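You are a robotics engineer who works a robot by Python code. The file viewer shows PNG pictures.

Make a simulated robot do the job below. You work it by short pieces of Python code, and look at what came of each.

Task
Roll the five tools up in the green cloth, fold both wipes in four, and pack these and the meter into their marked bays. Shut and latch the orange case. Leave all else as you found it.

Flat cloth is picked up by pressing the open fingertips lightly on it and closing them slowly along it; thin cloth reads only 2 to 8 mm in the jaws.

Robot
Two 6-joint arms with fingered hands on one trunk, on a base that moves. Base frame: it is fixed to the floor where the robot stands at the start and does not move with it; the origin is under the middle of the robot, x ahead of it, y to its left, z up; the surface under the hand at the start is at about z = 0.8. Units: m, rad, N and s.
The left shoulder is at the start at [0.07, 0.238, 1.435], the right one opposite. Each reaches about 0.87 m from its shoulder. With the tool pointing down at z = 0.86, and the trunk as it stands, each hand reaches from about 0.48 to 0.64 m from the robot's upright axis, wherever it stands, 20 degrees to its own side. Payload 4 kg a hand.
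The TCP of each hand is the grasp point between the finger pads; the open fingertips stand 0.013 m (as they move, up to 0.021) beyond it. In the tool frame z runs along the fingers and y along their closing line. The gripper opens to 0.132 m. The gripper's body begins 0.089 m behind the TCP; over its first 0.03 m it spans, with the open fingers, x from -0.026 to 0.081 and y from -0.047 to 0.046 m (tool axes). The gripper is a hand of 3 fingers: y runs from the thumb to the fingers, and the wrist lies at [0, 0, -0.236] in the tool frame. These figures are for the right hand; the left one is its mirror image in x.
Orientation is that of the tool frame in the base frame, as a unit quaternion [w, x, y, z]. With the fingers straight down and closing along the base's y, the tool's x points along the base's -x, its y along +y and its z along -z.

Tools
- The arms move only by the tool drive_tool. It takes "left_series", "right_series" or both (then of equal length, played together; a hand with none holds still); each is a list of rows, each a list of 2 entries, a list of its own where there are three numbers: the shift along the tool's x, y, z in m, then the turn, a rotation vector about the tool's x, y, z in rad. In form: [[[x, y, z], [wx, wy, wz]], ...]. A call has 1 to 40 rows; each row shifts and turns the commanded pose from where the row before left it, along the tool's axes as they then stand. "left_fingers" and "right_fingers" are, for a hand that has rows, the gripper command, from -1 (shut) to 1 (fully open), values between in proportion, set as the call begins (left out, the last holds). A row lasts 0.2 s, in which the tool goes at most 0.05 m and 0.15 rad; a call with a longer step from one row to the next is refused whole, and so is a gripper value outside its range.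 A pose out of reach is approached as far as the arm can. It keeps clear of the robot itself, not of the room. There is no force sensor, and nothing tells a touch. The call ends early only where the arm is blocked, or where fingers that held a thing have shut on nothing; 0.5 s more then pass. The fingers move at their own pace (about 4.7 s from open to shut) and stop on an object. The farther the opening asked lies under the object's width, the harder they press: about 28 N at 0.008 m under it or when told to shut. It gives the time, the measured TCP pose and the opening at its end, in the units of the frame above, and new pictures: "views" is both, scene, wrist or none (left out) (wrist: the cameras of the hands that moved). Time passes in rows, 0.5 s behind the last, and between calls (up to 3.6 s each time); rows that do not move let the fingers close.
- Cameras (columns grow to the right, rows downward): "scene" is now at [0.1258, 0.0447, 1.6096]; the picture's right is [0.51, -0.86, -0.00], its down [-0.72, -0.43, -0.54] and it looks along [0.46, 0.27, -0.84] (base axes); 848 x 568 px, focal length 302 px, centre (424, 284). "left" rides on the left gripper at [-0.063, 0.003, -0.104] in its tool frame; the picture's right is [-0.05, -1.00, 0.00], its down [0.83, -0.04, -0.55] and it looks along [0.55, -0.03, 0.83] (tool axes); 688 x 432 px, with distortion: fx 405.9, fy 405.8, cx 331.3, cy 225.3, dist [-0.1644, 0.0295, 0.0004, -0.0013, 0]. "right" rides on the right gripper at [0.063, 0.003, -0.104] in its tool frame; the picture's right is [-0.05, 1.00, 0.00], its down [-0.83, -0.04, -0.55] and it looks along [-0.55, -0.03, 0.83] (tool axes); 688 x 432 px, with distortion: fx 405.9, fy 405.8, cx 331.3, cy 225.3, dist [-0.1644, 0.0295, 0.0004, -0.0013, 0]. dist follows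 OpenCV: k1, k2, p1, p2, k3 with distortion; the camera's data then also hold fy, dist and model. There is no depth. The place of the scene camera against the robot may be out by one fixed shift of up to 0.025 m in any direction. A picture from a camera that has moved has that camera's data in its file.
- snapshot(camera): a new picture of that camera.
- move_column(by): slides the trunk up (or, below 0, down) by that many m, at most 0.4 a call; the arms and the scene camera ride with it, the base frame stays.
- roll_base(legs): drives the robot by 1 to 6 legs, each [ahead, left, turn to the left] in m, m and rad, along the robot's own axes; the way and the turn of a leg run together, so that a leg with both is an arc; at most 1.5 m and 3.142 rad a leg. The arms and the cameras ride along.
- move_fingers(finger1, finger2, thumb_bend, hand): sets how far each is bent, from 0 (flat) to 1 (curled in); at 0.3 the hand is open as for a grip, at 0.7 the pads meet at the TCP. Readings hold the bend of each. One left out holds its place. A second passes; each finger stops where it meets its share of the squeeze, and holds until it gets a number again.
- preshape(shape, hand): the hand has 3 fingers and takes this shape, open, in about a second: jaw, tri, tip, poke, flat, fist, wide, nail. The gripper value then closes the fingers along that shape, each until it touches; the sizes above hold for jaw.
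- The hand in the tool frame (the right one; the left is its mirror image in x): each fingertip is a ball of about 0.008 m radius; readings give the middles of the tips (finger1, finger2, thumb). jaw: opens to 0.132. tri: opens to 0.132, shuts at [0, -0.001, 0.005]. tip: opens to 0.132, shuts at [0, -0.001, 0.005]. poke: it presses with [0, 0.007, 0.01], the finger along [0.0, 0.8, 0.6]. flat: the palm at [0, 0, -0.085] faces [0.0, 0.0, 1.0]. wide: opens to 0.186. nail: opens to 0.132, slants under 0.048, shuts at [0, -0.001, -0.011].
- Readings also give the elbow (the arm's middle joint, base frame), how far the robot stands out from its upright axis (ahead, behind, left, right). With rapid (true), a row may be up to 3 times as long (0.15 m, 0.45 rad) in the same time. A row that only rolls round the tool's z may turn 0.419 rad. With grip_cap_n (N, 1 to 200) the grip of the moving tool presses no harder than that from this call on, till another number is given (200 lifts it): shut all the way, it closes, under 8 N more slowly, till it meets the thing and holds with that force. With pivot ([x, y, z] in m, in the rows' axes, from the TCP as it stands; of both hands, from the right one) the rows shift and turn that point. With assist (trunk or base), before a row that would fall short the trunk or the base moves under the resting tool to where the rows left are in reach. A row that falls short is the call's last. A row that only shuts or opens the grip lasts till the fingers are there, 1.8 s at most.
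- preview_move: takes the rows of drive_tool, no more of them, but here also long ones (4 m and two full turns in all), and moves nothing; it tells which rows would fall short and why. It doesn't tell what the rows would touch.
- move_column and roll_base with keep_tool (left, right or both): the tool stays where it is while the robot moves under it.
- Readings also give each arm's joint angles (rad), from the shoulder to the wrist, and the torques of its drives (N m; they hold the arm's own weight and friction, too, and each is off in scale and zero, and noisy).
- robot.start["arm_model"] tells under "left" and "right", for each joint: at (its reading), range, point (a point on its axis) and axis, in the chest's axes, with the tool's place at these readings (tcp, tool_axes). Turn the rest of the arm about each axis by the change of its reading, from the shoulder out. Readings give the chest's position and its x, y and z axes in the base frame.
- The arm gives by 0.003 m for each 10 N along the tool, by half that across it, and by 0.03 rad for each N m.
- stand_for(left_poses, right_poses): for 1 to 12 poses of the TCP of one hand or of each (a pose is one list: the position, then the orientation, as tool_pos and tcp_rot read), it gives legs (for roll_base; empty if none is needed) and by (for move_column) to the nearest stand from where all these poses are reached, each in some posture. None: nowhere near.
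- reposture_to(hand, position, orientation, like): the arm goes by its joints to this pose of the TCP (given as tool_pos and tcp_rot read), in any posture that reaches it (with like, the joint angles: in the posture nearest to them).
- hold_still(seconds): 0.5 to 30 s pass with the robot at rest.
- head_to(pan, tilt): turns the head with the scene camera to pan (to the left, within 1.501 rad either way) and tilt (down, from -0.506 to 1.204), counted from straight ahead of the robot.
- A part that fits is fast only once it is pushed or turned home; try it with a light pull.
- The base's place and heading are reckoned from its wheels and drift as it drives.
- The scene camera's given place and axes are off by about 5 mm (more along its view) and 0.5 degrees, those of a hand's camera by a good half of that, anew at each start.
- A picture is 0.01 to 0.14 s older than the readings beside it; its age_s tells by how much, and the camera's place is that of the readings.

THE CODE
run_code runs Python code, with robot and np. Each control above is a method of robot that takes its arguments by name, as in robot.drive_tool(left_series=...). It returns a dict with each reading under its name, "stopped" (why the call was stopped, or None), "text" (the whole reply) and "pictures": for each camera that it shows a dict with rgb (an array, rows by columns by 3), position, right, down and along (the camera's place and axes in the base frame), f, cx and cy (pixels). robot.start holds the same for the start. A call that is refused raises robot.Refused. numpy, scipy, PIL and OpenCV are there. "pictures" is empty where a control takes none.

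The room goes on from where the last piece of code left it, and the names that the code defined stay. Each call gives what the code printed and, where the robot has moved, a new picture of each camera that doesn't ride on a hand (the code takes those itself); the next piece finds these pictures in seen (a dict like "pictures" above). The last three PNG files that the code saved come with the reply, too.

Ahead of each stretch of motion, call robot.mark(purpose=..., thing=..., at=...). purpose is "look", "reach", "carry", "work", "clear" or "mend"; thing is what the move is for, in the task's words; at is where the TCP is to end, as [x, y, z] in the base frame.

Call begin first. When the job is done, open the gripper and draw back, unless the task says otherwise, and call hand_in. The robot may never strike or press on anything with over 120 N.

Request:
begin()

```text
The code runs in /workdir/runs/start0.
time_s: 0.0
left_tool_pos: [0.3713, 0.3943, 1.0168]
left_tcp_rot: [-0.001, 0.0, 1.0, 0.0]
left_width: 0.1318
left_shape: jaw
left_bend: [0.3, 0.3, 0.3]
left_fingertips: [[-0.0126, 0.0743, 0.0046], [0.0128, 0.0742, 0.0046], [-0.0004, -0.075, 0.0038]]
left_joint angles: [-0.159, 0.871, 0.0, 2.044, 0.869, -1.719, 1.932]
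left_joint torques: [3.95, 13.26, -0.86, 4.13, 0.06, 0.12, 0.0]
left_elbow: [0.067, 0.483, 1.227]
right_tool_pos: [0.4323, -0.2374, 0.9014]
right_tcp_rot: [-0.001, 0.0, 1.0, -0.002]
right_width: 0.1318
right_shape: jaw
right_bend: [0.3, 0.3, 0.3]
right_fingertips: [[0.012, 0.0743, 0.0042], [-0.0128, 0.0745, 0.0049], [0.0003, -0.0744, 0.0042]]
right_joint angles: [0.047, 0.0, 0.0, 1.689, -0.002, -1.737, -1.571]
right_joint torques: [12.12, 0.01, 0.01, 5.23, 0.07, -0.02, -0.05]
right_elbow: [0.115, -0.238, 1.116]
trunk travel left (down, up): [-0.881, 0.059]
robot x, y, heading: [-0.0009, -0.0002, 0.001]
stands out: [0.47, 0.24, 0.56, 0.32]
chest position: [0.0024, 0.0012, 1.4348]
chest axes: [[1.0, 0.0, -0.0016], [0.0, 1.0, -0.0008], [0.0016, 0.0008, 1.0]]
head pan, tilt: [0.534, 1.0]
at 0 s; pictures: scene
```

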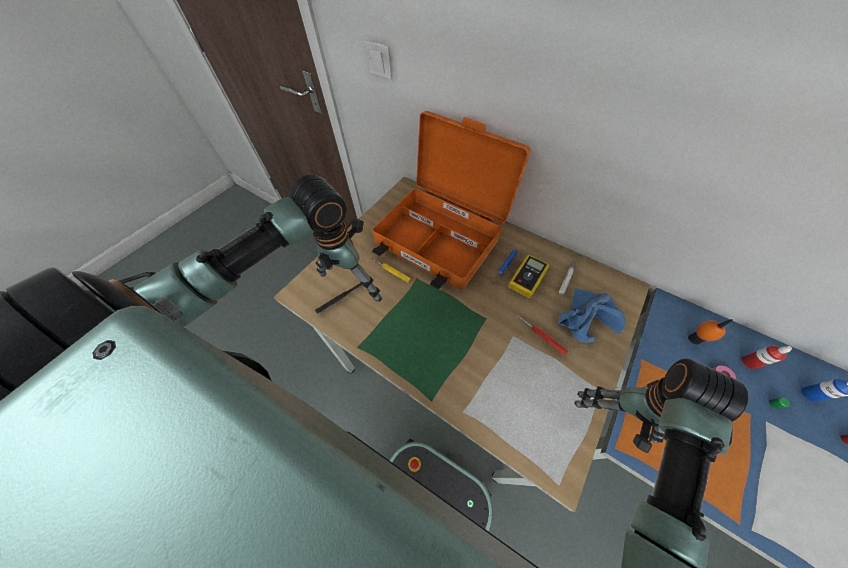

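```python
import numpy as np, cv2, os
from PIL import Image
print(os.getcwd())
s=robot.start
print(s.keys())
for k,v in s.items():
    if k not in('pictures','text'): print(k,v)
p=s['pictures']['scene']
print({k:v for k,v in p.items() if k!='rgb'})
im=Image.fromarray(p['rgb'])
im.crop((270,90,670,520)).resize((1600,1720),Image.LANCZOS).save('a.png')
```

```text
/workdir/runs/start0
dict_keys(['stopped', 'text', 'time_s', 'left_tool_pos', 'left_tcp_rot', 'left_width', 'left_shape', 'left_bend', 'left_fingertips', 'left_joint angles', 'left_joint torques', 'left_elbow', 'right_tool_pos', 'right_tcp_rot', 'right_width', 'right_shape', 'right_bend', 'right_fingertips', 'right_joint angles', 'right_joint torques', 'right_elbow', 'trunk travel left (down, up)', 'robot x, y, heading', 'stands out', 'chest position', 'chest axes', 'head pan, tilt', 'pictures', 'arm_model'])
stopped None
time_s 0.0
left_tool_pos [0.3713, 0.3943, 1.0168]
left_tcp_rot [-0.001, 0.0, 1.0, 0.0]
left_width 0.1318
left_shape jaw
left_bend [0.3, 0.3, 0.3]
left_fingertips [[-0.0126, 0.0743, 0.0046], [0.0128, 0.0742, 0.0046], [-0.0004, -0.075, 0.0038]]
left_joint angles [-0.159, 0.871, 0.0, 2.044, 0.869, -1.719, 1.932]
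left_joint torques [3.95, 13.26, -0.86, 4.13, 0.06, 0.12, 0.0]
left_elbow [0.067, 0.483, 1.227]
right_tool_pos [0.4323, -0.2374, 0.9014]
right_tcp_rot [-0.001, 0.0, 1.0, -0.002]
right_width 0.1318
right_shape jaw
right_bend [0.3, 0.3, 0.3]
right_fingertips [[0.012, 0.0743, 0.0042], [-0.0128, 0.0745, 0.0049], [0.0003, -0.0744, 0.0042]]
right_joint angles [0.047, 0.0, 0.0, 1.689, -0.002, -1.737, -1.571]
right_joint torques [12.12, 0.01, 0.01, 5.23, 0.07, -0.02, -0.05]
right_elbow [0.115, -0.238, 1.116]
trunk travel left (down, up) [-0.881, 0.059]
robot x, y, heading [-0.0009, -0.0002, 0.001]
stands out [0.47, 0.24, 0.56, 0.32]
chest position [0.0024, 0.0012, 1.4348]
chest axes [[1.0, 0.0, -0.0016], [0.0, 1.0, -0.0008], [0.0016, 0.0008, 1.0]]
head pan, tilt [0.534, 1.0]
arm_model {'left': {'at': [-0.159, 0.87109, 0.0, 2.04343, 0.86882, -1.71985, 1.93121], 'range': [[-1.15192, 2.96706], [-0.40143, 2.56563], [0.0, 0.0], [0.03491, 2.51327], [-2.86234, 2.86234], [-2.00713, 2.00713], [-3.00197, 3.00197]], 'point': [[0.0676, 0.1667, 0.0007], [0.0676, 0.2365, 0.0007], [0.0579, 0.3101, -0.0604], [0.0649, 0.4819, -0.2076], [0.169, 0.4671, -0.2115], [0.3675, 0.3924, -0.1794], [0.3676, 0.3924, -0.2344]], 'axis': [[0.0, -1.0, -0.0008], [0.9877, 0.0001, -0.1567], [0.0, 0.0, 0.0], [-0.1199, -0.6433, -0.7562], [-0.9253, 0.3485, -0.1498], [-0.3522, -0.9359, -0.0018], [-0.0019, -0.0012, 1.0]], 'slides': [False, False, False, False, False, False, False], 'tcp': [0.368, 0.3927, -0.4158], 'tool_axes': [[-1.0, -0.0005, -0.0019], [-0.0005, 1.0, 0.0012], [0.0019, 0.0012, -1.0]]}, 'right': {'at': [0.04677, 0.00035, 0.0, 1.68878, -0.00157, -1.73625, -1.5708], 'range': [[-1.15192, 2.96706], [-0.40143, 2.56563], [0.0, 0.0], [0.03491, 2.51327], [-2.86234, 2.86234], [-2.00713, 2.00713], [-3.00197, 3.00197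]], 'point': [[0.0676, -0.169, 0.0004], [0.0676, -0.2388, 0.0004], [0.0723, -0.2388, -0.0957], [0.113, -0.2387, -0.3184], [0.2176, -0.2387, -0.3312], [0.4291, -0.2387, -0.2956], [0.4292, -0.2387, -0.3506]], 'axis': [[0.0, -1.0, -0.0008], [-0.9988, 0.0, -0.0484], [0.0, 0.0, 0.0], [0.0, -1.0, -0.0006], [0.9862, -0.0001, 0.1656], [-0.0003, -1.0, 0.001], [0.0008, -0.001, -1.0]], 'slides': [False, False, False, False, False, False, False], 'tcp': [0.4293, -0.2389, -0.532], 'tool_axes': [[-1.0, 0.0002, -0.0008], [0.0002, 1.0, -0.001], [0.0008, -0.001, -1.0]]}}
{'position': array([0.1258, 0.0447, 1.6096]), 'right': array([ 5.094e-01, -8.605e-01, -1.000e-04]), 'down': array([-0.725 , -0.4291, -0.5387]), 'along': array([ 0.4635,  0.2746, -0.8425]), 'f': 302.1, 'cx': 424.0, 'cy': 284.0, 'age_s': 0.038}
at 0 s; pictures: a.png
```

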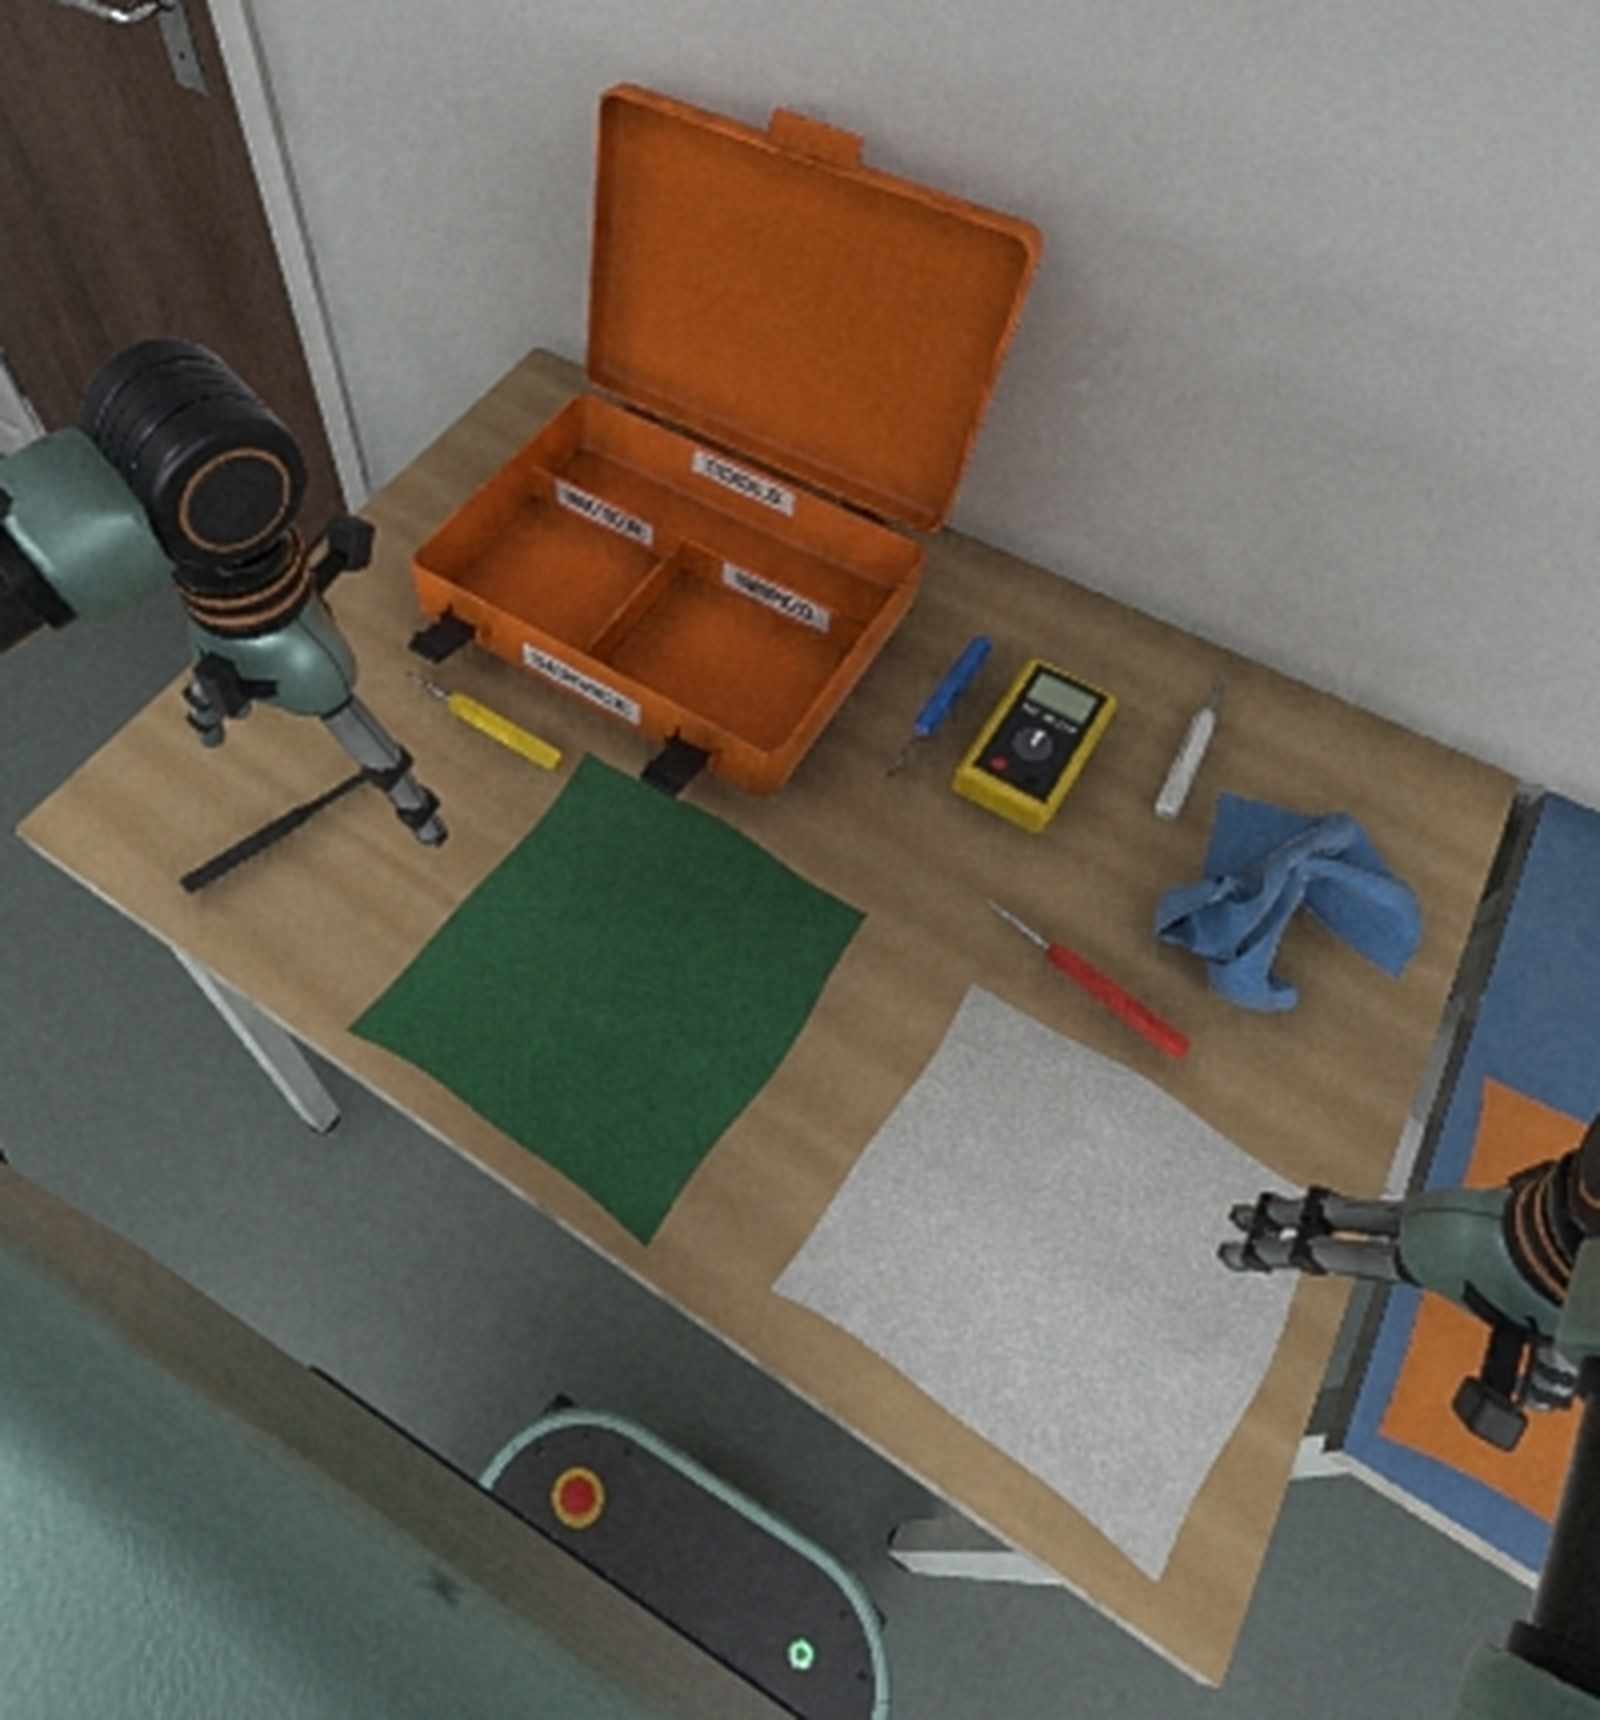

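```python
from scipy.spatial.transform import Rotation as Rot
def snap(cam,n=1):
    ps=[robot.snapshot(camera=cam)['pictures'][cam] for i in range(n)]
    p=dict(ps[-1]); p['rgb']=np.mean([q['rgb'].astype(float) for q in ps],0).round().astype(np.uint8)
    return p
def Kd(p):
    K=np.array([[p['f'],0,p['cx']],[0,p.get('fy',p['f']),p['cy']],[0,0,1.]])
    return K,np.array(p.get('dist',[0,0,0,0,0]),float)
def Rc(p): return np.array([p['right'],p['down'],p['along']],float)
def ray(p,u,v):
    K,d=Kd(p)
    x=cv2.undistortPointsIter(np.array([[[u,v]]],float),K,d,None,None,(3,50,1e-9))[0,0]
    r=Rc(p).T@np.array([x[0],x[1],1]); return r/np.linalg.norm(r)
def bp(p,u,v,z=0.8):
    r=ray(p,u,v); o=np.array(p['position']); return o+r*(z-o[2])/r[2]
def proj(p,P):
    P=np.asarray(P,float); sh=P.shape[:-1]
    c=(P.reshape(-1,3)-p['position'])@Rc(p).T
    K,d=Kd(p); x=c[:,0]/c[:,2]; y=c[:,1]/c[:,2]; r2=x*x+y*y
    k=1+d[0]*r2+d[1]*r2*r2+d[4]*r2**3
    xd=x*k+2*d[2]*x*y+d[3]*(r2+2*x*x); yd=y*k+d[2]*(r2+2*y*y)+2*d[3]*x*y
    uv=np.stack([K[0,0]*xd+K[0,2],K[1,1]*yd+K[1,2]],1); uv[c[:,2]<=0.01]=-1e4
    return uv.reshape(sh+(2,))
def ortho(p,x0,x1,y0,y1,z=0.8,res=0.001,grid=0.05,name=None):
    xs=np.arange(x1,x0,-res); ys=np.arange(y1,y0,-res)
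    X,Y=np.meshgrid(xs,ys,indexing='ij')
    uv=proj(p,np.stack([X,Y,np.full_like(X,z)],-1)).astype(np.float32)
    o=cv2.remap(p['rgb'],uv[...,0],uv[...,1],cv2.INTER_CUBIC)
    if grid:
        ov=o.copy()
        for x in np.arange(np.ceil(x0/grid)*grid,x1,grid):
            r=int(round((x1-x)/res)); cv2.line(ov,(0,r),(o.shape[1],r),(255,255,255),1)
        for y in np.arange(np.ceil(y0/grid)*grid,y1,grid):
            c=int(round((y1-y)/res)); cv2.line(ov,(c,0),(c,o.shape[0]),(255,255,255),1)
        o=cv2.addWeighted(o,0.75,ov,0.25,0)
        for x in np.arange(np.ceil(x0/grid)*grid,x1,grid):
            cv2.putText(o,'%.2f'%x,(2,int(round((x1-x)/res))-2),0,0.45,(255,255,0),1,cv2.LINE_AA)
        for y in np.arange(np.ceil(y0/grid)*grid,y1,grid):
            cv2.putText(o,'%.2f'%y,(int(round((y1-y)/res))+2,12),0,0.45,(0,255,255),1,cv2.LINE_AA)
    if name: Image.fromarray(o).save(name)
    return o
def crop(p,u0,v0,u1,v1,s,name):
    Image.fromarray(p['rgb']).crop((u0,v0,u1,v1)).resize((int((u1-u0)*s),int((v1-v0)*s)),Image.LANCZOS).save(name)
def tri(obs):
    A=np.zeros((3,3));b=np.zeros(3)
    for p,u,v in obs:
        r=ray(p,u,v);M=np.eye(3)-np.outer(r,r);A+=M;b+=M@p['position']
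    P=np.linalg.solve(A,b)
    return P,[np.round(proj(p,P)-[u,v],1) for p,u,v in obs]
S0=snap('scene',6); L0=snap('left',3); R0=snap('right',3)
print({k:v for k,v in L0.items() if k!='rgb'})
print({k:v for k,v in R0.items() if k!='rgb'})
ortho(S0,0.2,0.95,-0.35,0.8,res=0.0007,name='a.png')
crop(L0,0,0,688,432,2,'b.png');crop(R0,0,0,688,432,2,'c.png')
```

```text
{'position': array([0.4347, 0.3986, 1.1209]), 'right': array([ 5.340e-02, -9.986e-01, -1.000e-04]), 'down': array([-0.8297, -0.0445,  0.5563]), 'along': array([-0.5555, -0.0296, -0.831 ]), 'f': 405.9, 'cx': 331.3, 'cy': 225.3, 'fy': 405.8, 'dist': array([-0.1644,  0.0295,  0.0004, -0.0013,  0.    ]), 'model': 'radial', 'age_s': 0.039}
{'position': array([ 0.37  , -0.2336,  1.0055]), 'right': array([ 0.0514,  0.9986, -0.0021]), 'down': array([ 0.8321, -0.0416,  0.5531]), 'along': array([ 0.5523, -0.0302, -0.8331]), 'f': 405.9, 'cx': 331.3, 'cy': 225.3, 'fy': 405.8, 'dist': array([-0.1644,  0.0295,  0.0004, -0.0013,  0.    ]), 'model': 'radial', 'age_s': 0.042}
at 0 s; pictures: a.png, b.png, c.png
```

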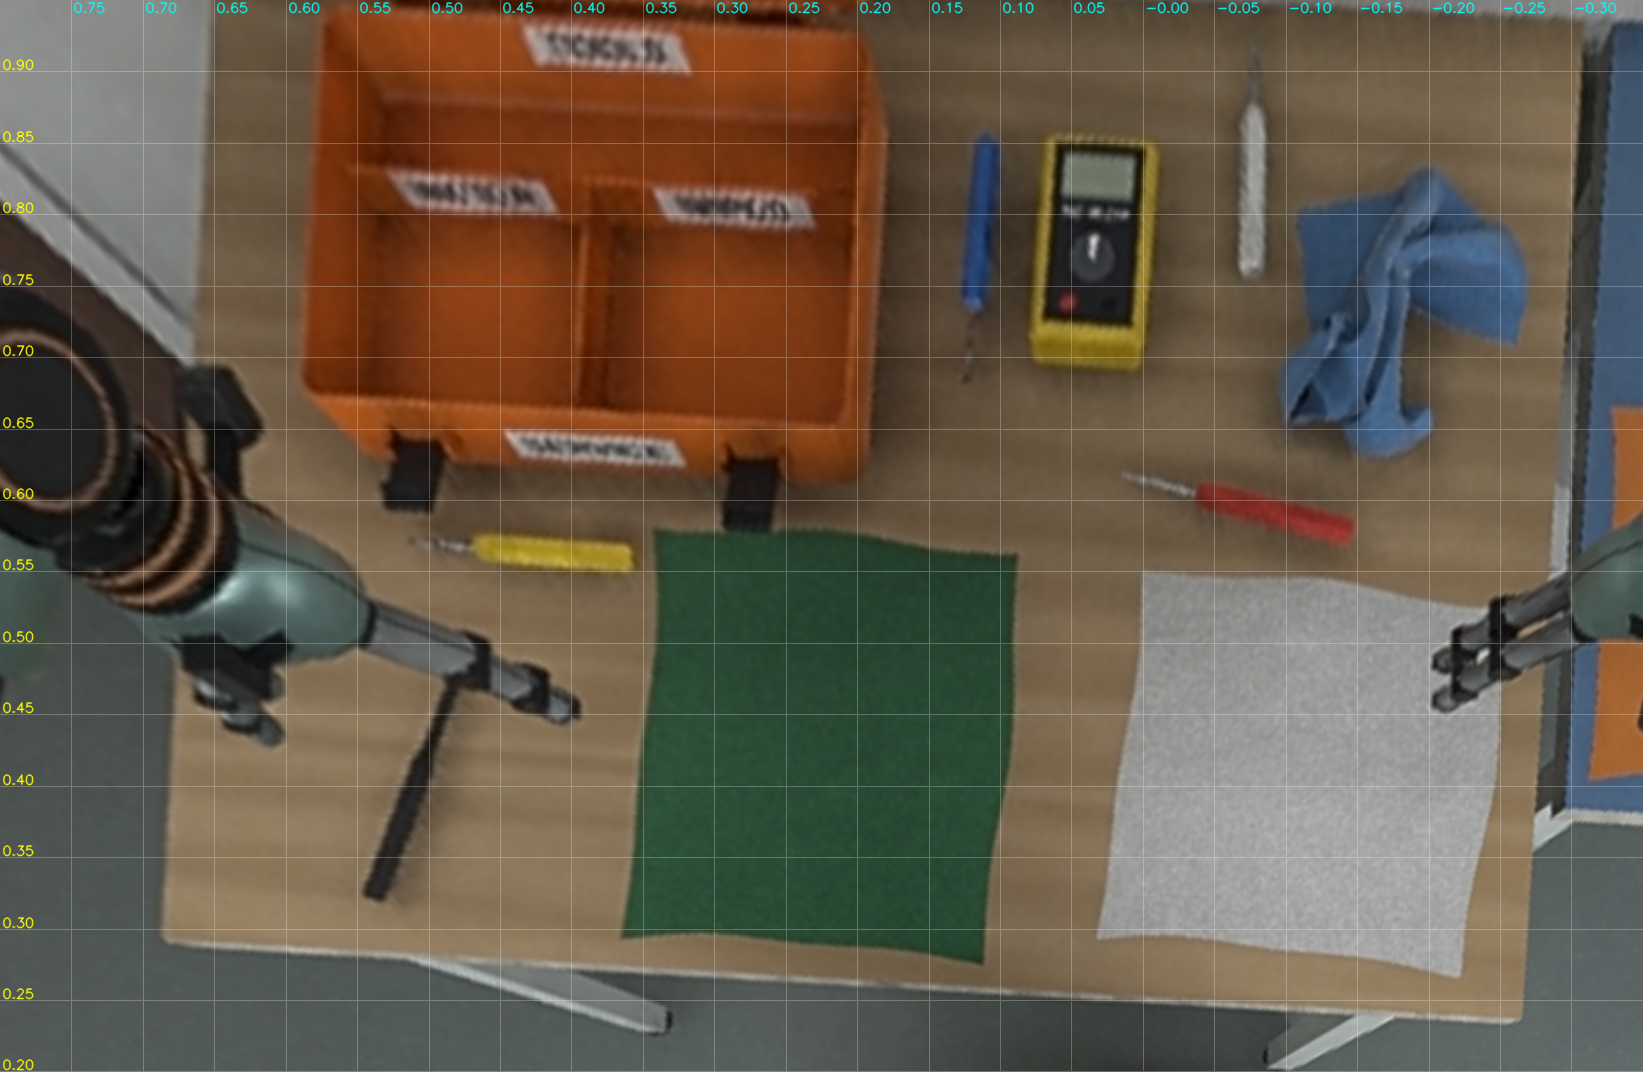

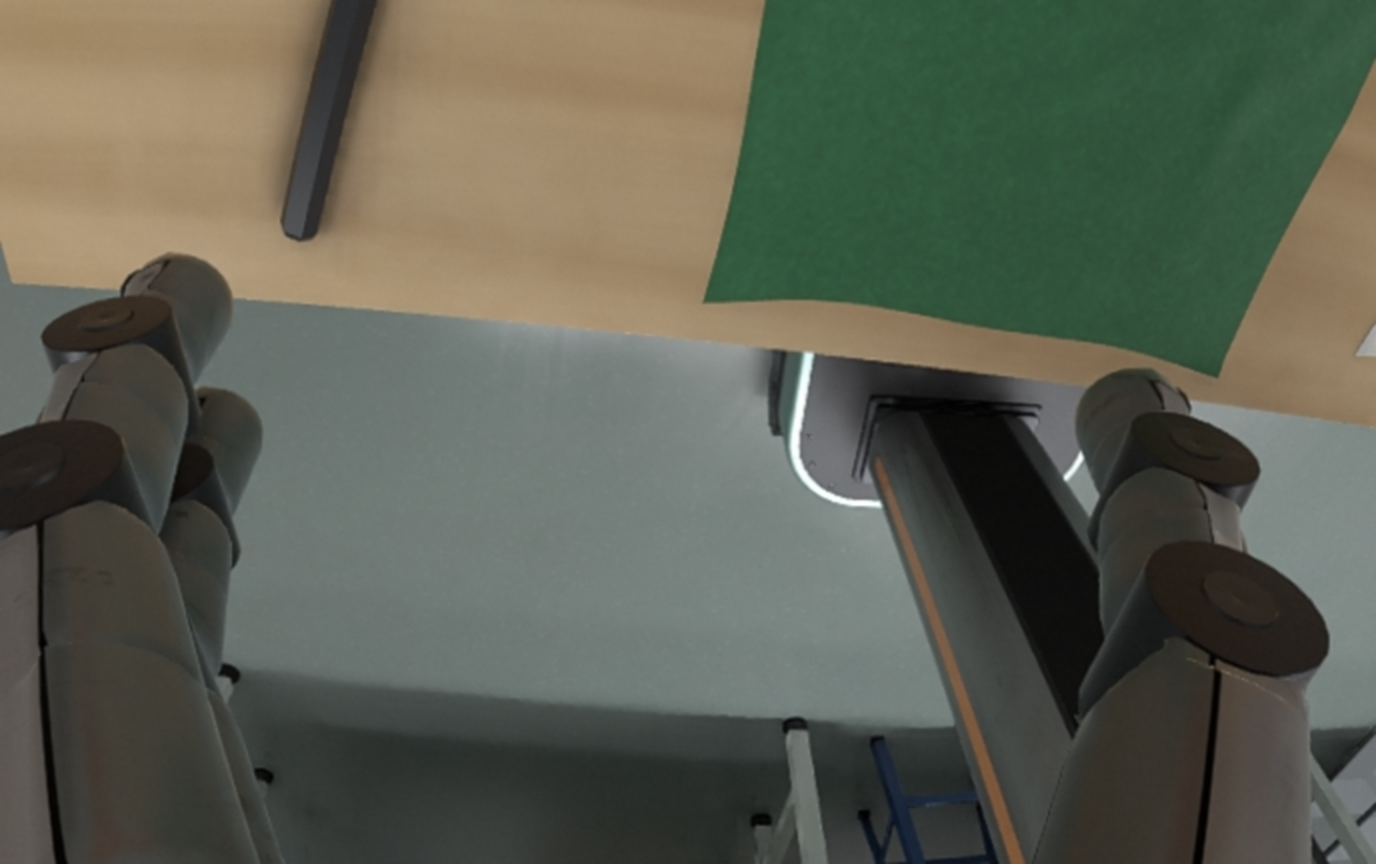

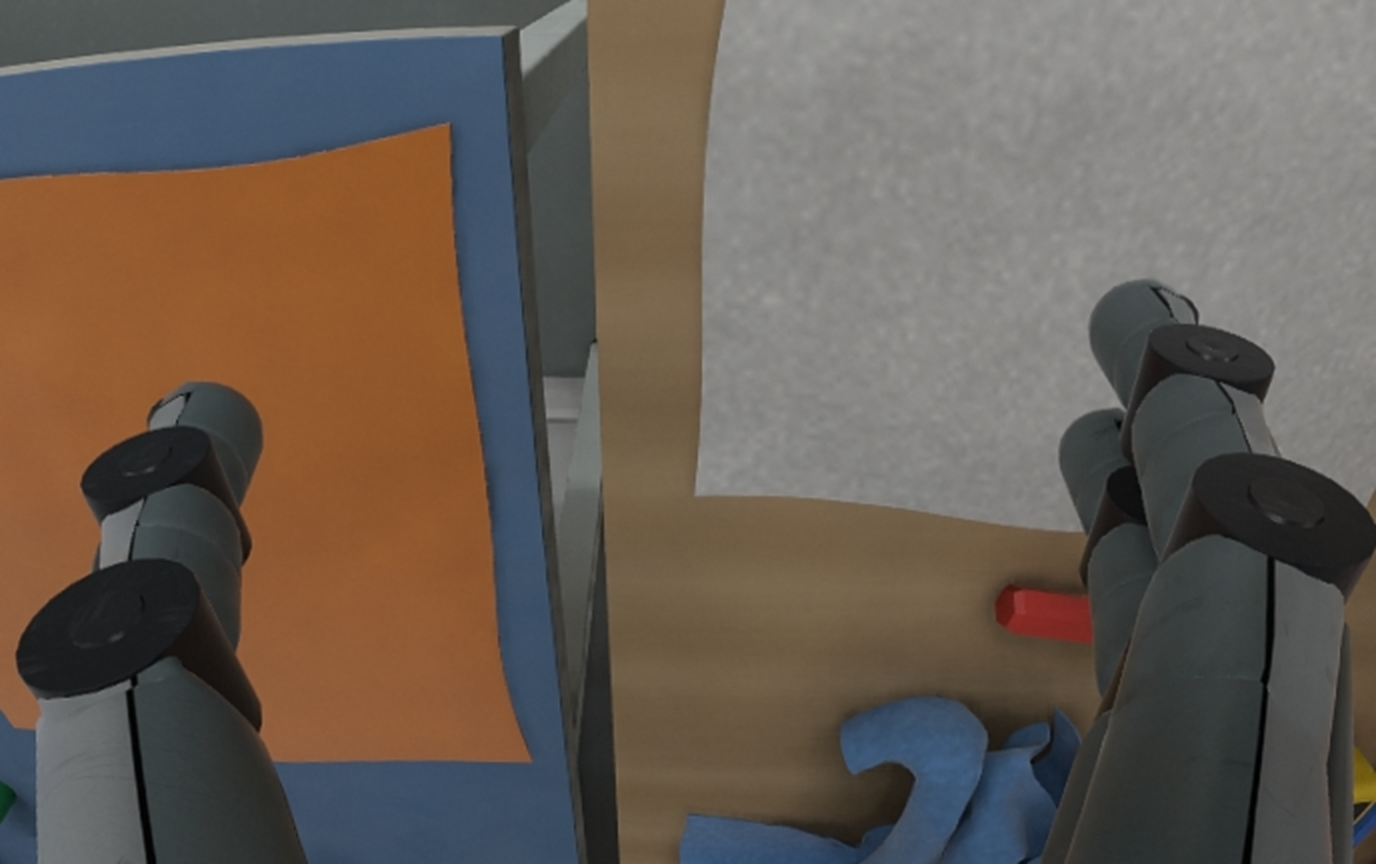

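```python
ortho(L0,0.2,0.5,0.0,0.75,res=0.0005,name='a.png')
ortho(R0,0.3,0.85,-0.45,0.1,res=0.0005,name='b.png')
crop(S0,270,200,450,420,8,'c.png')
```

```text
at 0 s; pictures: a.png, b.png, c.png
```

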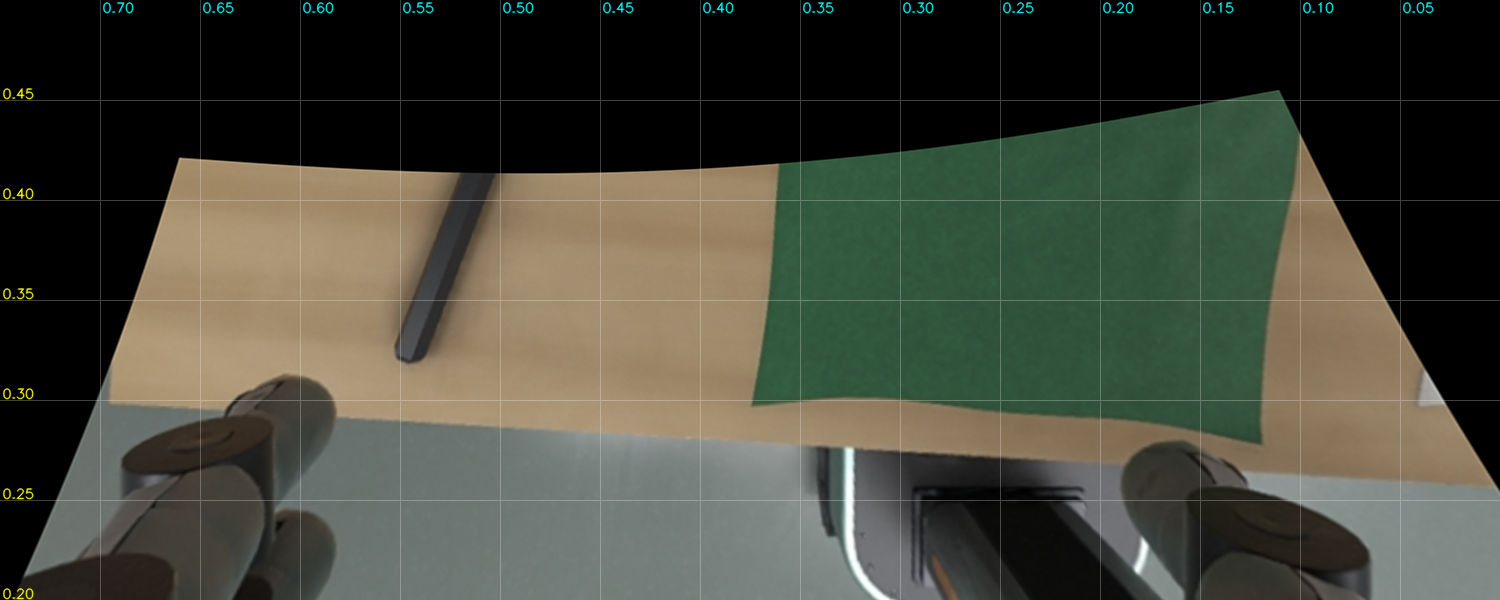

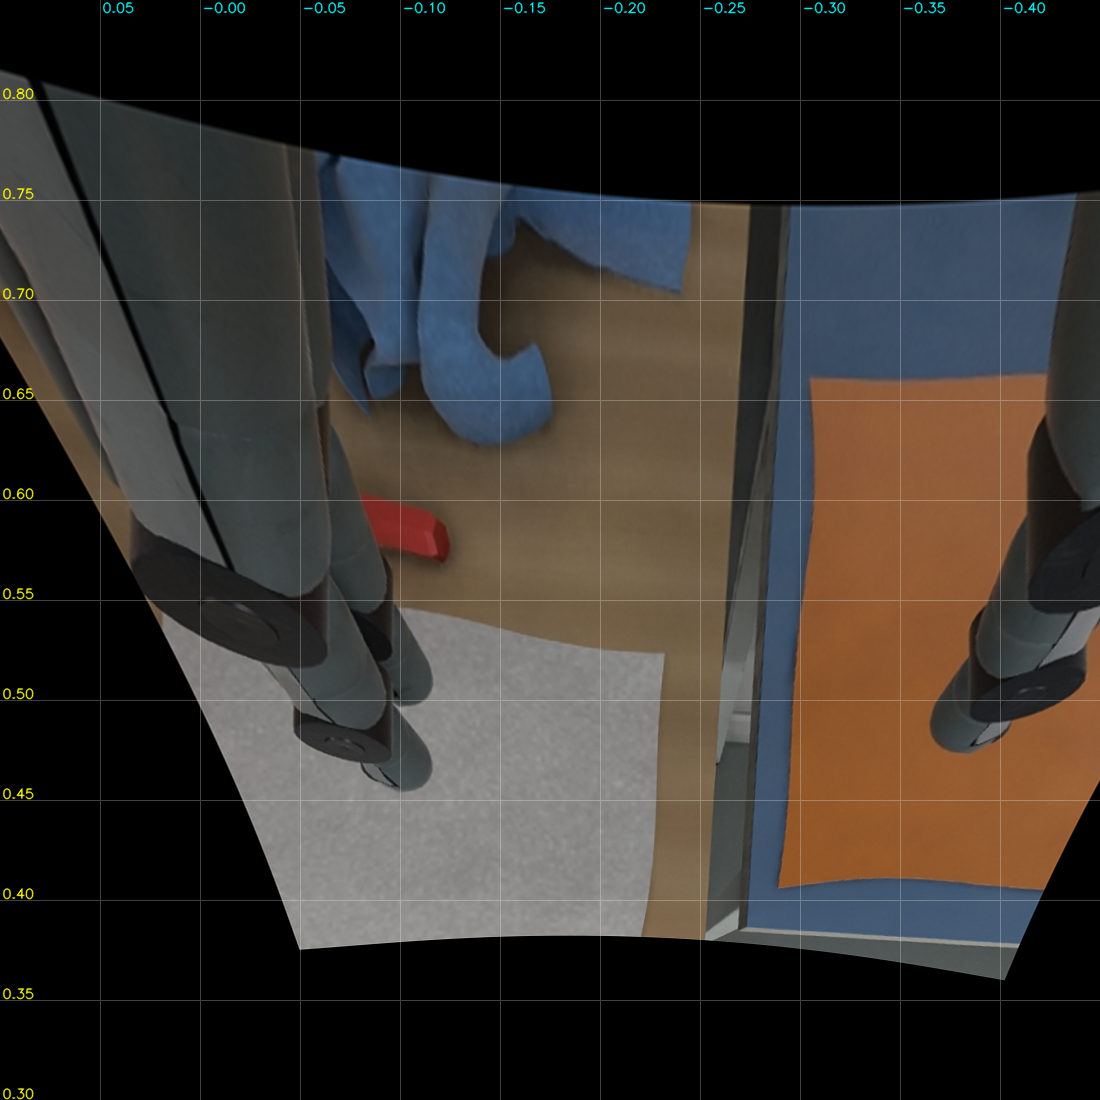

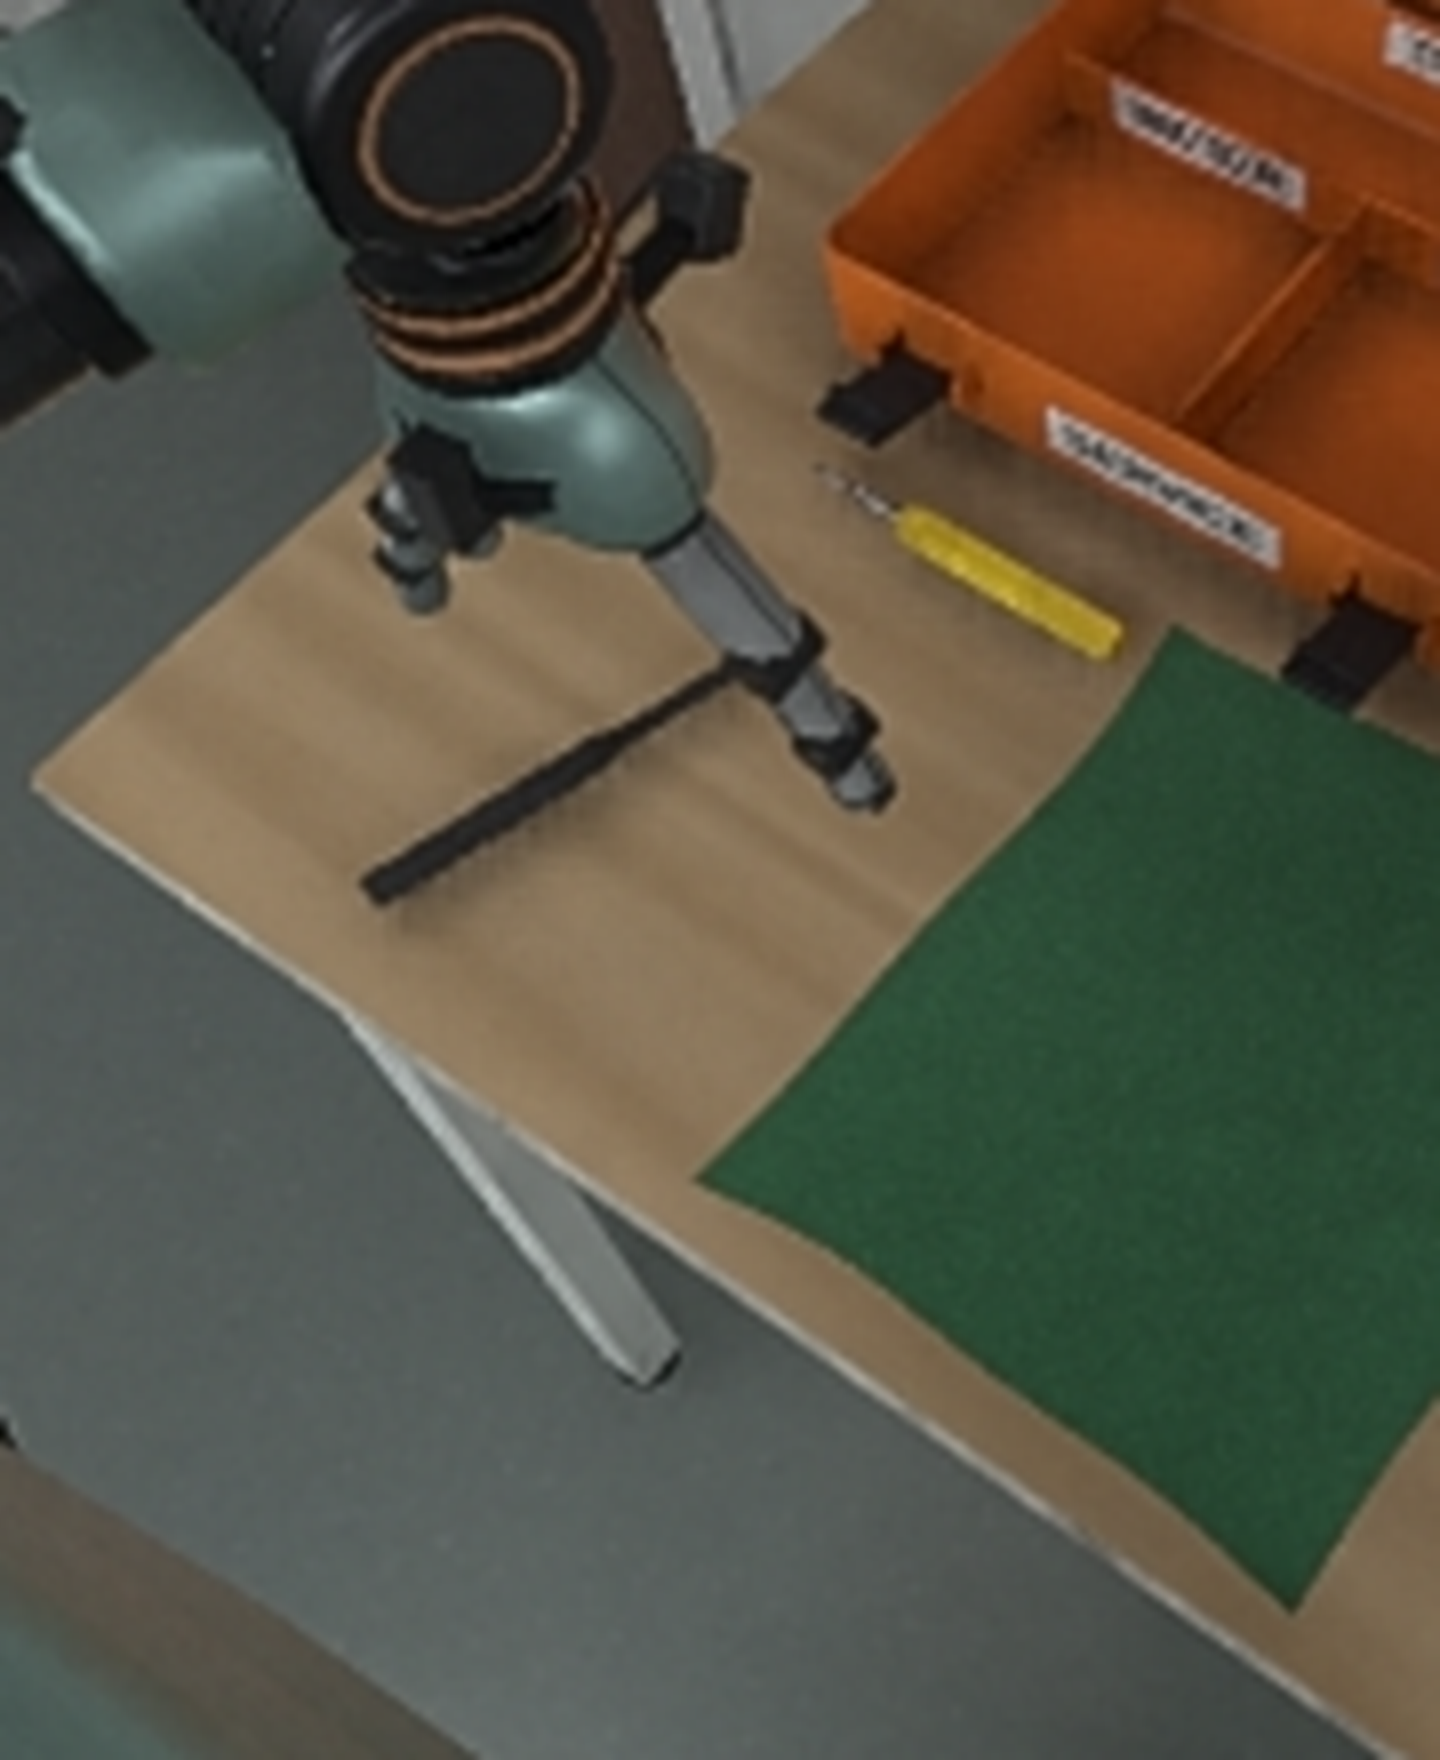

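```python
import time
AM=robot.start['arm_model']
def rotm(a,t):
    a=np.asarray(a,float); K=np.array([[0,-a[2],a[1]],[a[2],0,-a[0]],[-a[1],a[0],0]])
    return np.eye(3)+np.sin(t)*K+(1-np.cos(t))*K@K
JI=[0,1,3,4,5,6]
MD={}
for h in('left','right'):
    m=AM[h]
    ax=np.array(m['axis'],float); ax[JI]/=np.linalg.norm(ax[JI],axis=1)[:,None]
    T=np.array(m['tool_axes'],float).T; u,_,vt=np.linalg.svd(T)
    MD[h]=dict(at=np.array(m['at']),rng=np.array(m['range']),pt=np.array(m['point']),ax=ax,tcp=np.array(m['tcp']),T=u@vt)
def fk(h,q,full=False):
    m=MD[h];R=np.eye(3);t=np.zeros(3);pts=[];axs=[]
    for i in range(7):
        pts.append(R@m['pt'][i]+t);axs.append(R@m['ax'][i])
        if i==2: continue
        Ri=rotm(m['ax'][i],q[i]-m['at'][i]); t=R@(m['pt'][i]-Ri@m['pt'][i])+t; R=R@Ri
    p=R@m['tcp']+t; Rt=R@m['T']
    return (p,Rt,np.array(pts),np.array(axs)) if full else (p,Rt)
def ik(h,p,R,q0,it=60):
    m=MD[h];q=np.array(q0,float)
    for k in range(it):
        pp,RR,pts,axs=fk(h,q,True)
        e=np.r_[p-pp,0.3*Rot.from_matrix(R@RR.T).as_rotvec()]
        if np.linalg.norm(e)<2e-4: break
        J=np.array([np.r_[np.cross(axs[i],pp-pts[i]),0.3*axs[i]] for i in JI]).T
        dq=np.linalg.solve(J.T@J+1e-4*np.eye(6),J.T@e); dq*=min(1,0.4/np.abs(dq).max())
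        q[JI]+=dq; q=np.clip(q,m['rng'][:,0],m['rng'][:,1])
    return q,np.linalg.norm(e)
def Rz(a): return rotm([0,0,1],a)
D=np.deg2rad
RD=np.diag([-1.,1,-1])
def ori(yaw,tilt=0,tdir=0):
    # yaw (deg) about z from the start orientation; tilt: fingers lean towards azimuth tdir
    a=np.array([np.sin(D(tdir)),-np.cos(D(tdir)),0])
    return rotm(a,D(tilt))@Rz(D(yaw))@RD
def toC(p,R,st):
    x,y,th,z=st; Rb=Rz(th); return Rb.T@(np.asarray(p)-[x,y,z]),Rb.T@R
def margin(h,q):
    r=MD[h]['rng'][JI]; return np.min(np.minimum(q[JI]-r[:,0],r[:,1]-q[JI]))
def reach(h,p,R,st,q0=None):
    pc,Rc_=toC(p,R,st); best=None
    seeds=[q0] if q0 is not None else [np.array([0.3,0.3,0,1.5,0.3*(1 if h=='left' else -1),-1.5,j]) for j in(-2.2,0,2.2)]
    for s in seeds:
        q,e=ik(h,pc,Rc_,s)
        if best is None or (e<1e-3,margin(h,q))>(best[1]<1e-3,margin(h,best[0])): best=(q,e)
    return best
for cz in(1.435,1.36,1.28):
    print('chest z',cz,'left hand, tool down at z=.815; columns y',np.round(np.arange(0.6,-0.21,-0.1),1))
    for x in np.arange(0.7,0.14,-0.05):
        row=''
        for y in np.arange(0.6,-0.21,-0.1):
            q,e=reach('left',[x,y,0.815],ori(90),(0,0,0,cz),np.array([0.3,0.3,0,1.5,0.3,-1.5,0]))
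            row+=' %5.2f'%margin('left',q) if e<1e-3 else '   -  '
        print('%.2f'%x,row)
for yaw in(0,90,180,-90):
    for h,y in(('left',0.2),('right',-0.2)):
        q,e=reach(h,[0.45,y,0.815],ori(yaw),(0,0,0,1.4));print(h,yaw,q.round(2),round(e,4))
```

```text
chest z 1.435 left hand, tool down at z=.815; columns y [ 0.6  0.5  0.4  0.3  0.2  0.1  0.  -0.1 -0.2]
0.70    -     -     -     -     -     -     -     -     -  
0.65    -     -     -     -     -     -     -     -     -  
0.60    -     -     -     -     -     -     -     -     -  
0.55    -     -    0.15   -     -     -     -     -     -  
0.50    -    0.32  0.06   -     -     -     -     -     -  
0.45    -    0.20  0.00   -     -     -     -     -     -  
0.40   0.45  0.12   -     -     -     -     -     -     -  
0.35   0.34  0.04   -     -     -     -     -     -     -  
0.30   0.27   -     -     -     -     -     -     -     -  
0.25   0.21   -     -     -     -     -     -     -     -  
0.20   0.18   -     -     -     -     -     -     -     -  
0.15   0.17   -     -     -     -     -     -     -     -  
chest z 1.36 left hand, tool down at z=.815; columns y [ 0.6  0.5  0.4  0.3  0.2  0.1  0.  -0.1 -0.2]
0.70    -     -     -     -     -     -     -     -     -  
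0.65    -     -     -     -     -     -     -     -     -  
0.60    -     -    0.12   -     -     -     -     -     -  
0.55    -    0.26  0.05   -     -     -     -     -     -  
0.50    -    0.16   -     -     -     -     -     -     -  
0.45   0.35  0.07   -     -     -     -     -     -     -  
0.40   0.24   -     -     -     -     -     -     -     -  
0.35   0.15   -     -     -     -     -     -     -     -  
0.30   0.06   -     -     -     -     -     -     -     -  
0.25    -     -     -     -     -     -     -     -     -  
0.20    -     -     -     -    0.00   -     -     -     -  
0.15    -     -     -     -    0.03   -     -     -     -  
chest z 1.28 left hand, tool down at z=.815; columns y [ 0.6  0.5  0.4  0.3  0.2  0.1  0.  -0.1 -0.2]
0.70    -     -     -     -     -     -     -     -     -  
0.65    -     -     -     -     -     -     -     -     -  
0.60    -    0.27  0.05   -     -     -     -     -     -  
0.55    -    0.16   -     -     -     -     -     -     -  
0.50   0.33  0.06   -     -     -     -     -     -     -  
0.45   0.21   -     -     -     -     -     -     -     -  
0.40   0.09   -     -     -     -     -     -     -     -  
0.35    -     -     -     -     -     -     -     -     -  
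0.30    -     -     -     -    0.03   -     -     -     -  
0.25    -     -     -     -    0.08   -     -     -     -  
0.20    -     -     -     -     -     -     -     -     -  
0.15    -     -     -     -     -     -     -     -     -  
left 0 [ 0.12 -0.09  0.    1.43 -0.09 -1.55  1.58] 0.0
right 0 [ 0.12 -0.1   0.    1.43 -0.1  -1.55 -1.56] 0.0
left 90 [ 0.12 -0.09  0.    1.43 -0.09 -1.55 -3.  ] 0.038
right 90 [ 0.12 -0.1   0.    1.43 -0.1  -1.55 -3.  ] 0.0378
left 180 [ 0.12 -0.09  0.    1.43 -0.09 -1.55 -1.56] 0.0001
right 180 [ 0.12 -0.1   0.    1.43 -0.1  -1.55  1.58] 0.0
left -90 [ 0.12 -0.09  0.    1.43 -0.09 -1.55  0.01] 0.0001
right -90 [ 0.12 -0.1   0.    1.43 -0.1  -1.55  0.01] 0.0001
at 0 s; pictures: none, as the robot has not moved
```

```python
def rmap(h,R,cz,z=0.815,ys=np.arange(0.6,-0.31,-0.1),xs=np.arange(0.8,0.19,-0.05)):
    print('     '+''.join(' %5.2f'%y for y in ys))
    for x in xs:
        row=''
        for y in ys:
            q,e=reach(h,[x,y,z],R,(0,0,0,cz),np.array([0.3,0.3,0,1.5,0.3 if h=='left' else -0.3,-1.5,0]))
            row+=' %5.2f'%margin(h,q) if e<1e-3 else '   -  '
        print('%.2f '%x+row)
for cz in(1.435,1.35):
    print('cz',cz);rmap('left',ori(-90),cz)
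print('tilt 30 fwd');rmap('left',ori(-90,30,0),1.35)
print('tilt 30 back');rmap('left',ori(-90,30,180),1.435)
print('tilt 30 inward');rmap('left',ori(-90,30,-90),1.35)
```

```text
cz 1.435
       0.60  0.50  0.40  0.30  0.20  0.10  0.00 -0.10 -0.20 -0.30
0.80    -     -     -     -     -     -     -     -     -     -  
0.75    -     -     -     -     -     -     -     -     -     -  
0.70    -     -     -     -     -     -     -     -     -     -  
0.65    -     -     -     -     -     -     -     -     -     -  
0.60    -     -     -     -     -     -     -     -     -     -  
0.55    -     -    0.26  0.51  0.34  0.18   -     -     -     -  
0.50    -    0.35  0.71  0.53  0.33  0.14   -     -     -     -  
0.45    -    0.76  0.65  0.55  0.32  0.10   -     -     -     -  
0.40   0.57  0.74  0.64  0.56  0.30  0.06   -     -     -     -  
0.35   0.86  0.78  0.66  0.56  0.29  0.01   -     -     -     -  
0.30   0.92  0.84  0.72  0.60  0.27   -     -     -     -     -  
0.25   0.77  0.65  0.64  0.65  0.26   -     -     -     -     -  
0.20   0.56  0.46  0.48  0.51  0.24   -     -     -     -     -  
cz 1.35
       0.60  0.50  0.40  0.30  0.20  0.10  0.00 -0.10 -0.20 -0.30
0.80    -     -     -     -     -     -     -     -     -     -  
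0.75    -     -     -     -     -     -     -     -     -     -  
0.70    -     -     -     -     -     -     -     -     -     -  
0.65    -     -     -     -     -     -     -     -     -     -  
0.60    -     -    0.44  0.51  0.34  0.17   -     -     -     -  
0.55    -    0.56  0.50  0.43  0.32  0.13   -     -     -     -  
0.50   0.15  0.54  0.42  0.35  0.31  0.08   -     -     -     -  
0.45   0.64  0.52  0.40  0.31  0.29  0.02   -     -     -     -  
0.40   0.65  0.56  0.42  0.30  0.27   -     -     -     -     -  
0.35   0.75  0.67  0.49  0.31  0.25   -     -     -     -     -  
0.30   0.72  0.66  0.59  0.36  0.22   -     -     -     -     -  
0.25   0.34  0.33  0.48  0.37  0.18   -     -     -     -     -  
0.20    -     -    0.26  0.28  0.15   -     -     -     -     -  
tilt 30 fwd
       0.60  0.50  0.40  0.30  0.20  0.10  0.00 -0.10 -0.20 -0.30
0.80    -     -     -     -     -     -     -     -     -     -  
0.75    -     -     -     -     -     -     -     -     -     -  
0.70    -     -    0.42  0.51  0.34  0.17   -     -     -     -  
0.65    -    0.52  0.72  0.53  0.33  0.13   -     -     -     -  
0.60    -    0.92  0.77  0.55  0.31  0.09   -     -     -     -  
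0.55   0.74  1.01  0.83  0.58  0.30  0.03   -     -     -     -  
0.50   0.99  1.09  0.90  0.61  0.28   -     -     -     -     -  
0.45   0.99  0.87  0.77  0.65  0.26   -     -     -     -     -  
0.40   0.73  0.65  0.65  0.53  0.23   -     -     -     -     -  
0.35   0.45  0.40  0.49  0.44  0.21   -     -     -     -     -  
0.30   0.12  0.12  0.29  0.37  0.18   -     -     -     -     -  
0.25    -     -    0.09  0.22  0.16   -     -     -     -     -  
0.20    -     -     -    0.06  0.08   -     -     -     -     -  
tilt 30 back
       0.60  0.50  0.40  0.30  0.20  0.10  0.00 -0.10 -0.20 -0.30
0.80    -     -     -     -     -     -     -     -     -     -  
0.75    -     -     -     -     -     -     -     -     -     -  
0.70    -     -     -     -     -     -     -     -     -     -  
0.65    -     -     -     -     -     -     -     -     -     -  
0.60    -     -     -     -     -     -     -     -     -     -  
0.55    -     -     -     -     -     -     -     -     -     -  
0.50    -     -     -     -     -     -     -     -     -     -  
0.45    -     -     -     -     -     -     -     -     -     -  
0.40    -     -    0.39  0.30  0.28  0.17   -     -     -     -  
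0.35    -    0.38  0.27  0.19  0.18  0.14   -     -     -     -  
0.30    -    0.35  0.22  0.15  0.14  0.10   -     -     -     -  
0.25   0.51  0.33  0.21  0.14  0.12  0.06   -     -     -     -  
0.20   0.49  0.36  0.24  0.15  0.14  0.02   -     -     -     -  
tilt 30 inward
       0.60  0.50  0.40  0.30  0.20  0.10  0.00 -0.10 -0.20 -0.30
0.80    -     -     -     -     -     -     -     -     -     -  
0.75    -     -     -     -     -     -     -     -     -     -  
0.70    -     -     -     -     -     -     -     -     -     -  
0.65    -     -     -     -     -     -     -     -     -     -  
0.60    -     -     -     -    0.44  0.37  0.21   -     -     -  
0.55    -     -     -    0.50  0.49  0.37  0.18  0.03   -     -  
0.50    -     -    0.46  0.44  0.43  0.36  0.14   -     -     -  
0.45    -    0.41  0.45  0.45  0.41  0.35  0.10   -     -     -  
0.40    -    0.46  0.52  0.49  0.42  0.34  0.04   -     -     -  
0.35    -    0.54  0.63  0.58  0.46  0.33   -     -     -     -  
0.30   0.46  0.68  0.74  0.71  0.53  0.32   -     -     -     -  
0.25   0.54  0.60  0.49  0.55  0.48  0.31   -     -     -     -  
0.20   0.66  0.29  0.21  0.34  0.40  0.29   -     -     -     -
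at 0 s; pictures: none, as the robot has not moved
```

```python
# base & column from left cam + scene
for nm,(u,v) in dict(col_fl=(437,208),col_rl=(433,238),col_fr=(512,208),base_l=(400,200),base_rear=(430,251),wheel=(386,195)).items():
    print(nm,[bp(L0,u,v,z).round(3) for z in(0.15,0.25,0.35)])
for nm,(u,v) in dict(front=(452,459),fl=(412,440),fl2=(392,458),fr=(489,500),estop=(414,464),led=(470,503)).items():
    print(nm,[bp(S0,u,v,z).round(3) for z in(0.15,0.25,0.35)])
for nm,(u,v) in dict(legL=(352,371),legR=(494,478)).items(): print(nm,bp(S0,u,v,0).round(3))
crop(S0,360,100,660,380,5.5,'a.png')
crop(S0,370,380,640,568,5,'b.png')
crop(S0,545,275,635,355,14,'c.png')
```

```text
col_fl [array([-0.139,  0.068,  0.15 ]), array([-0.08 ,  0.102,  0.25 ]), array([-0.021,  0.136,  0.35 ])]
col_rl [array([-0.243,  0.059,  0.15 ]), array([-0.174,  0.094,  0.25 ]), array([-0.104,  0.129,  0.35 ])]
col_fr [array([-0.126, -0.156,  0.15 ]), array([-0.068, -0.099,  0.25 ]), array([-0.01 , -0.042,  0.35 ])]
base_l [array([-0.12 ,  0.178,  0.15 ]), array([-0.063,  0.201,  0.25 ]), array([-0.005,  0.223,  0.35 ])]
base_rear [array([-0.292,  0.059,  0.15 ]), array([-0.217,  0.094,  0.25 ]), array([-0.142,  0.129,  0.35 ])]
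wheel [array([-0.106,  0.219,  0.15 ]), array([-0.05 ,  0.237,  0.25 ]), array([0.005, 0.256, 0.35 ])]
front [array([ 0.241, -0.023,  0.15 ]), array([ 0.233, -0.019,  0.25 ]), array([ 0.225, -0.014,  0.35 ])]
fl [array([0.216, 0.158, 0.15 ]), array([0.209, 0.15 , 0.25 ]), array([0.203, 0.143, 0.35 ])]
fl2 [array([0.116, 0.195, 0.15 ]), array([0.116, 0.185, 0.25 ]), array([0.117, 0.174, 0.35 ])]
fr [array([ 0.191, -0.214,  0.15 ]), array([ 0.186, -0.196,  0.25 ]), array([ 0.182, -0.178,  0.35 ])]
estop [array([0.144, 0.104, 0.15 ]), array([0.143, 0.1  , 0.25 ]), array([0.142, 0.096, 0.35 ])]
led [array([ 0.144, -0.154,  0.15 ]), array([ 0.143, -0.14 ,  0.25 ]), array([ 0.142, -0.126,  0.35 ])]
legL [0.341 0.619 0.   ]
legR [ 0.283 -0.227  0.   ]
at 0 s; pictures: a.png, b.png, c.png
```

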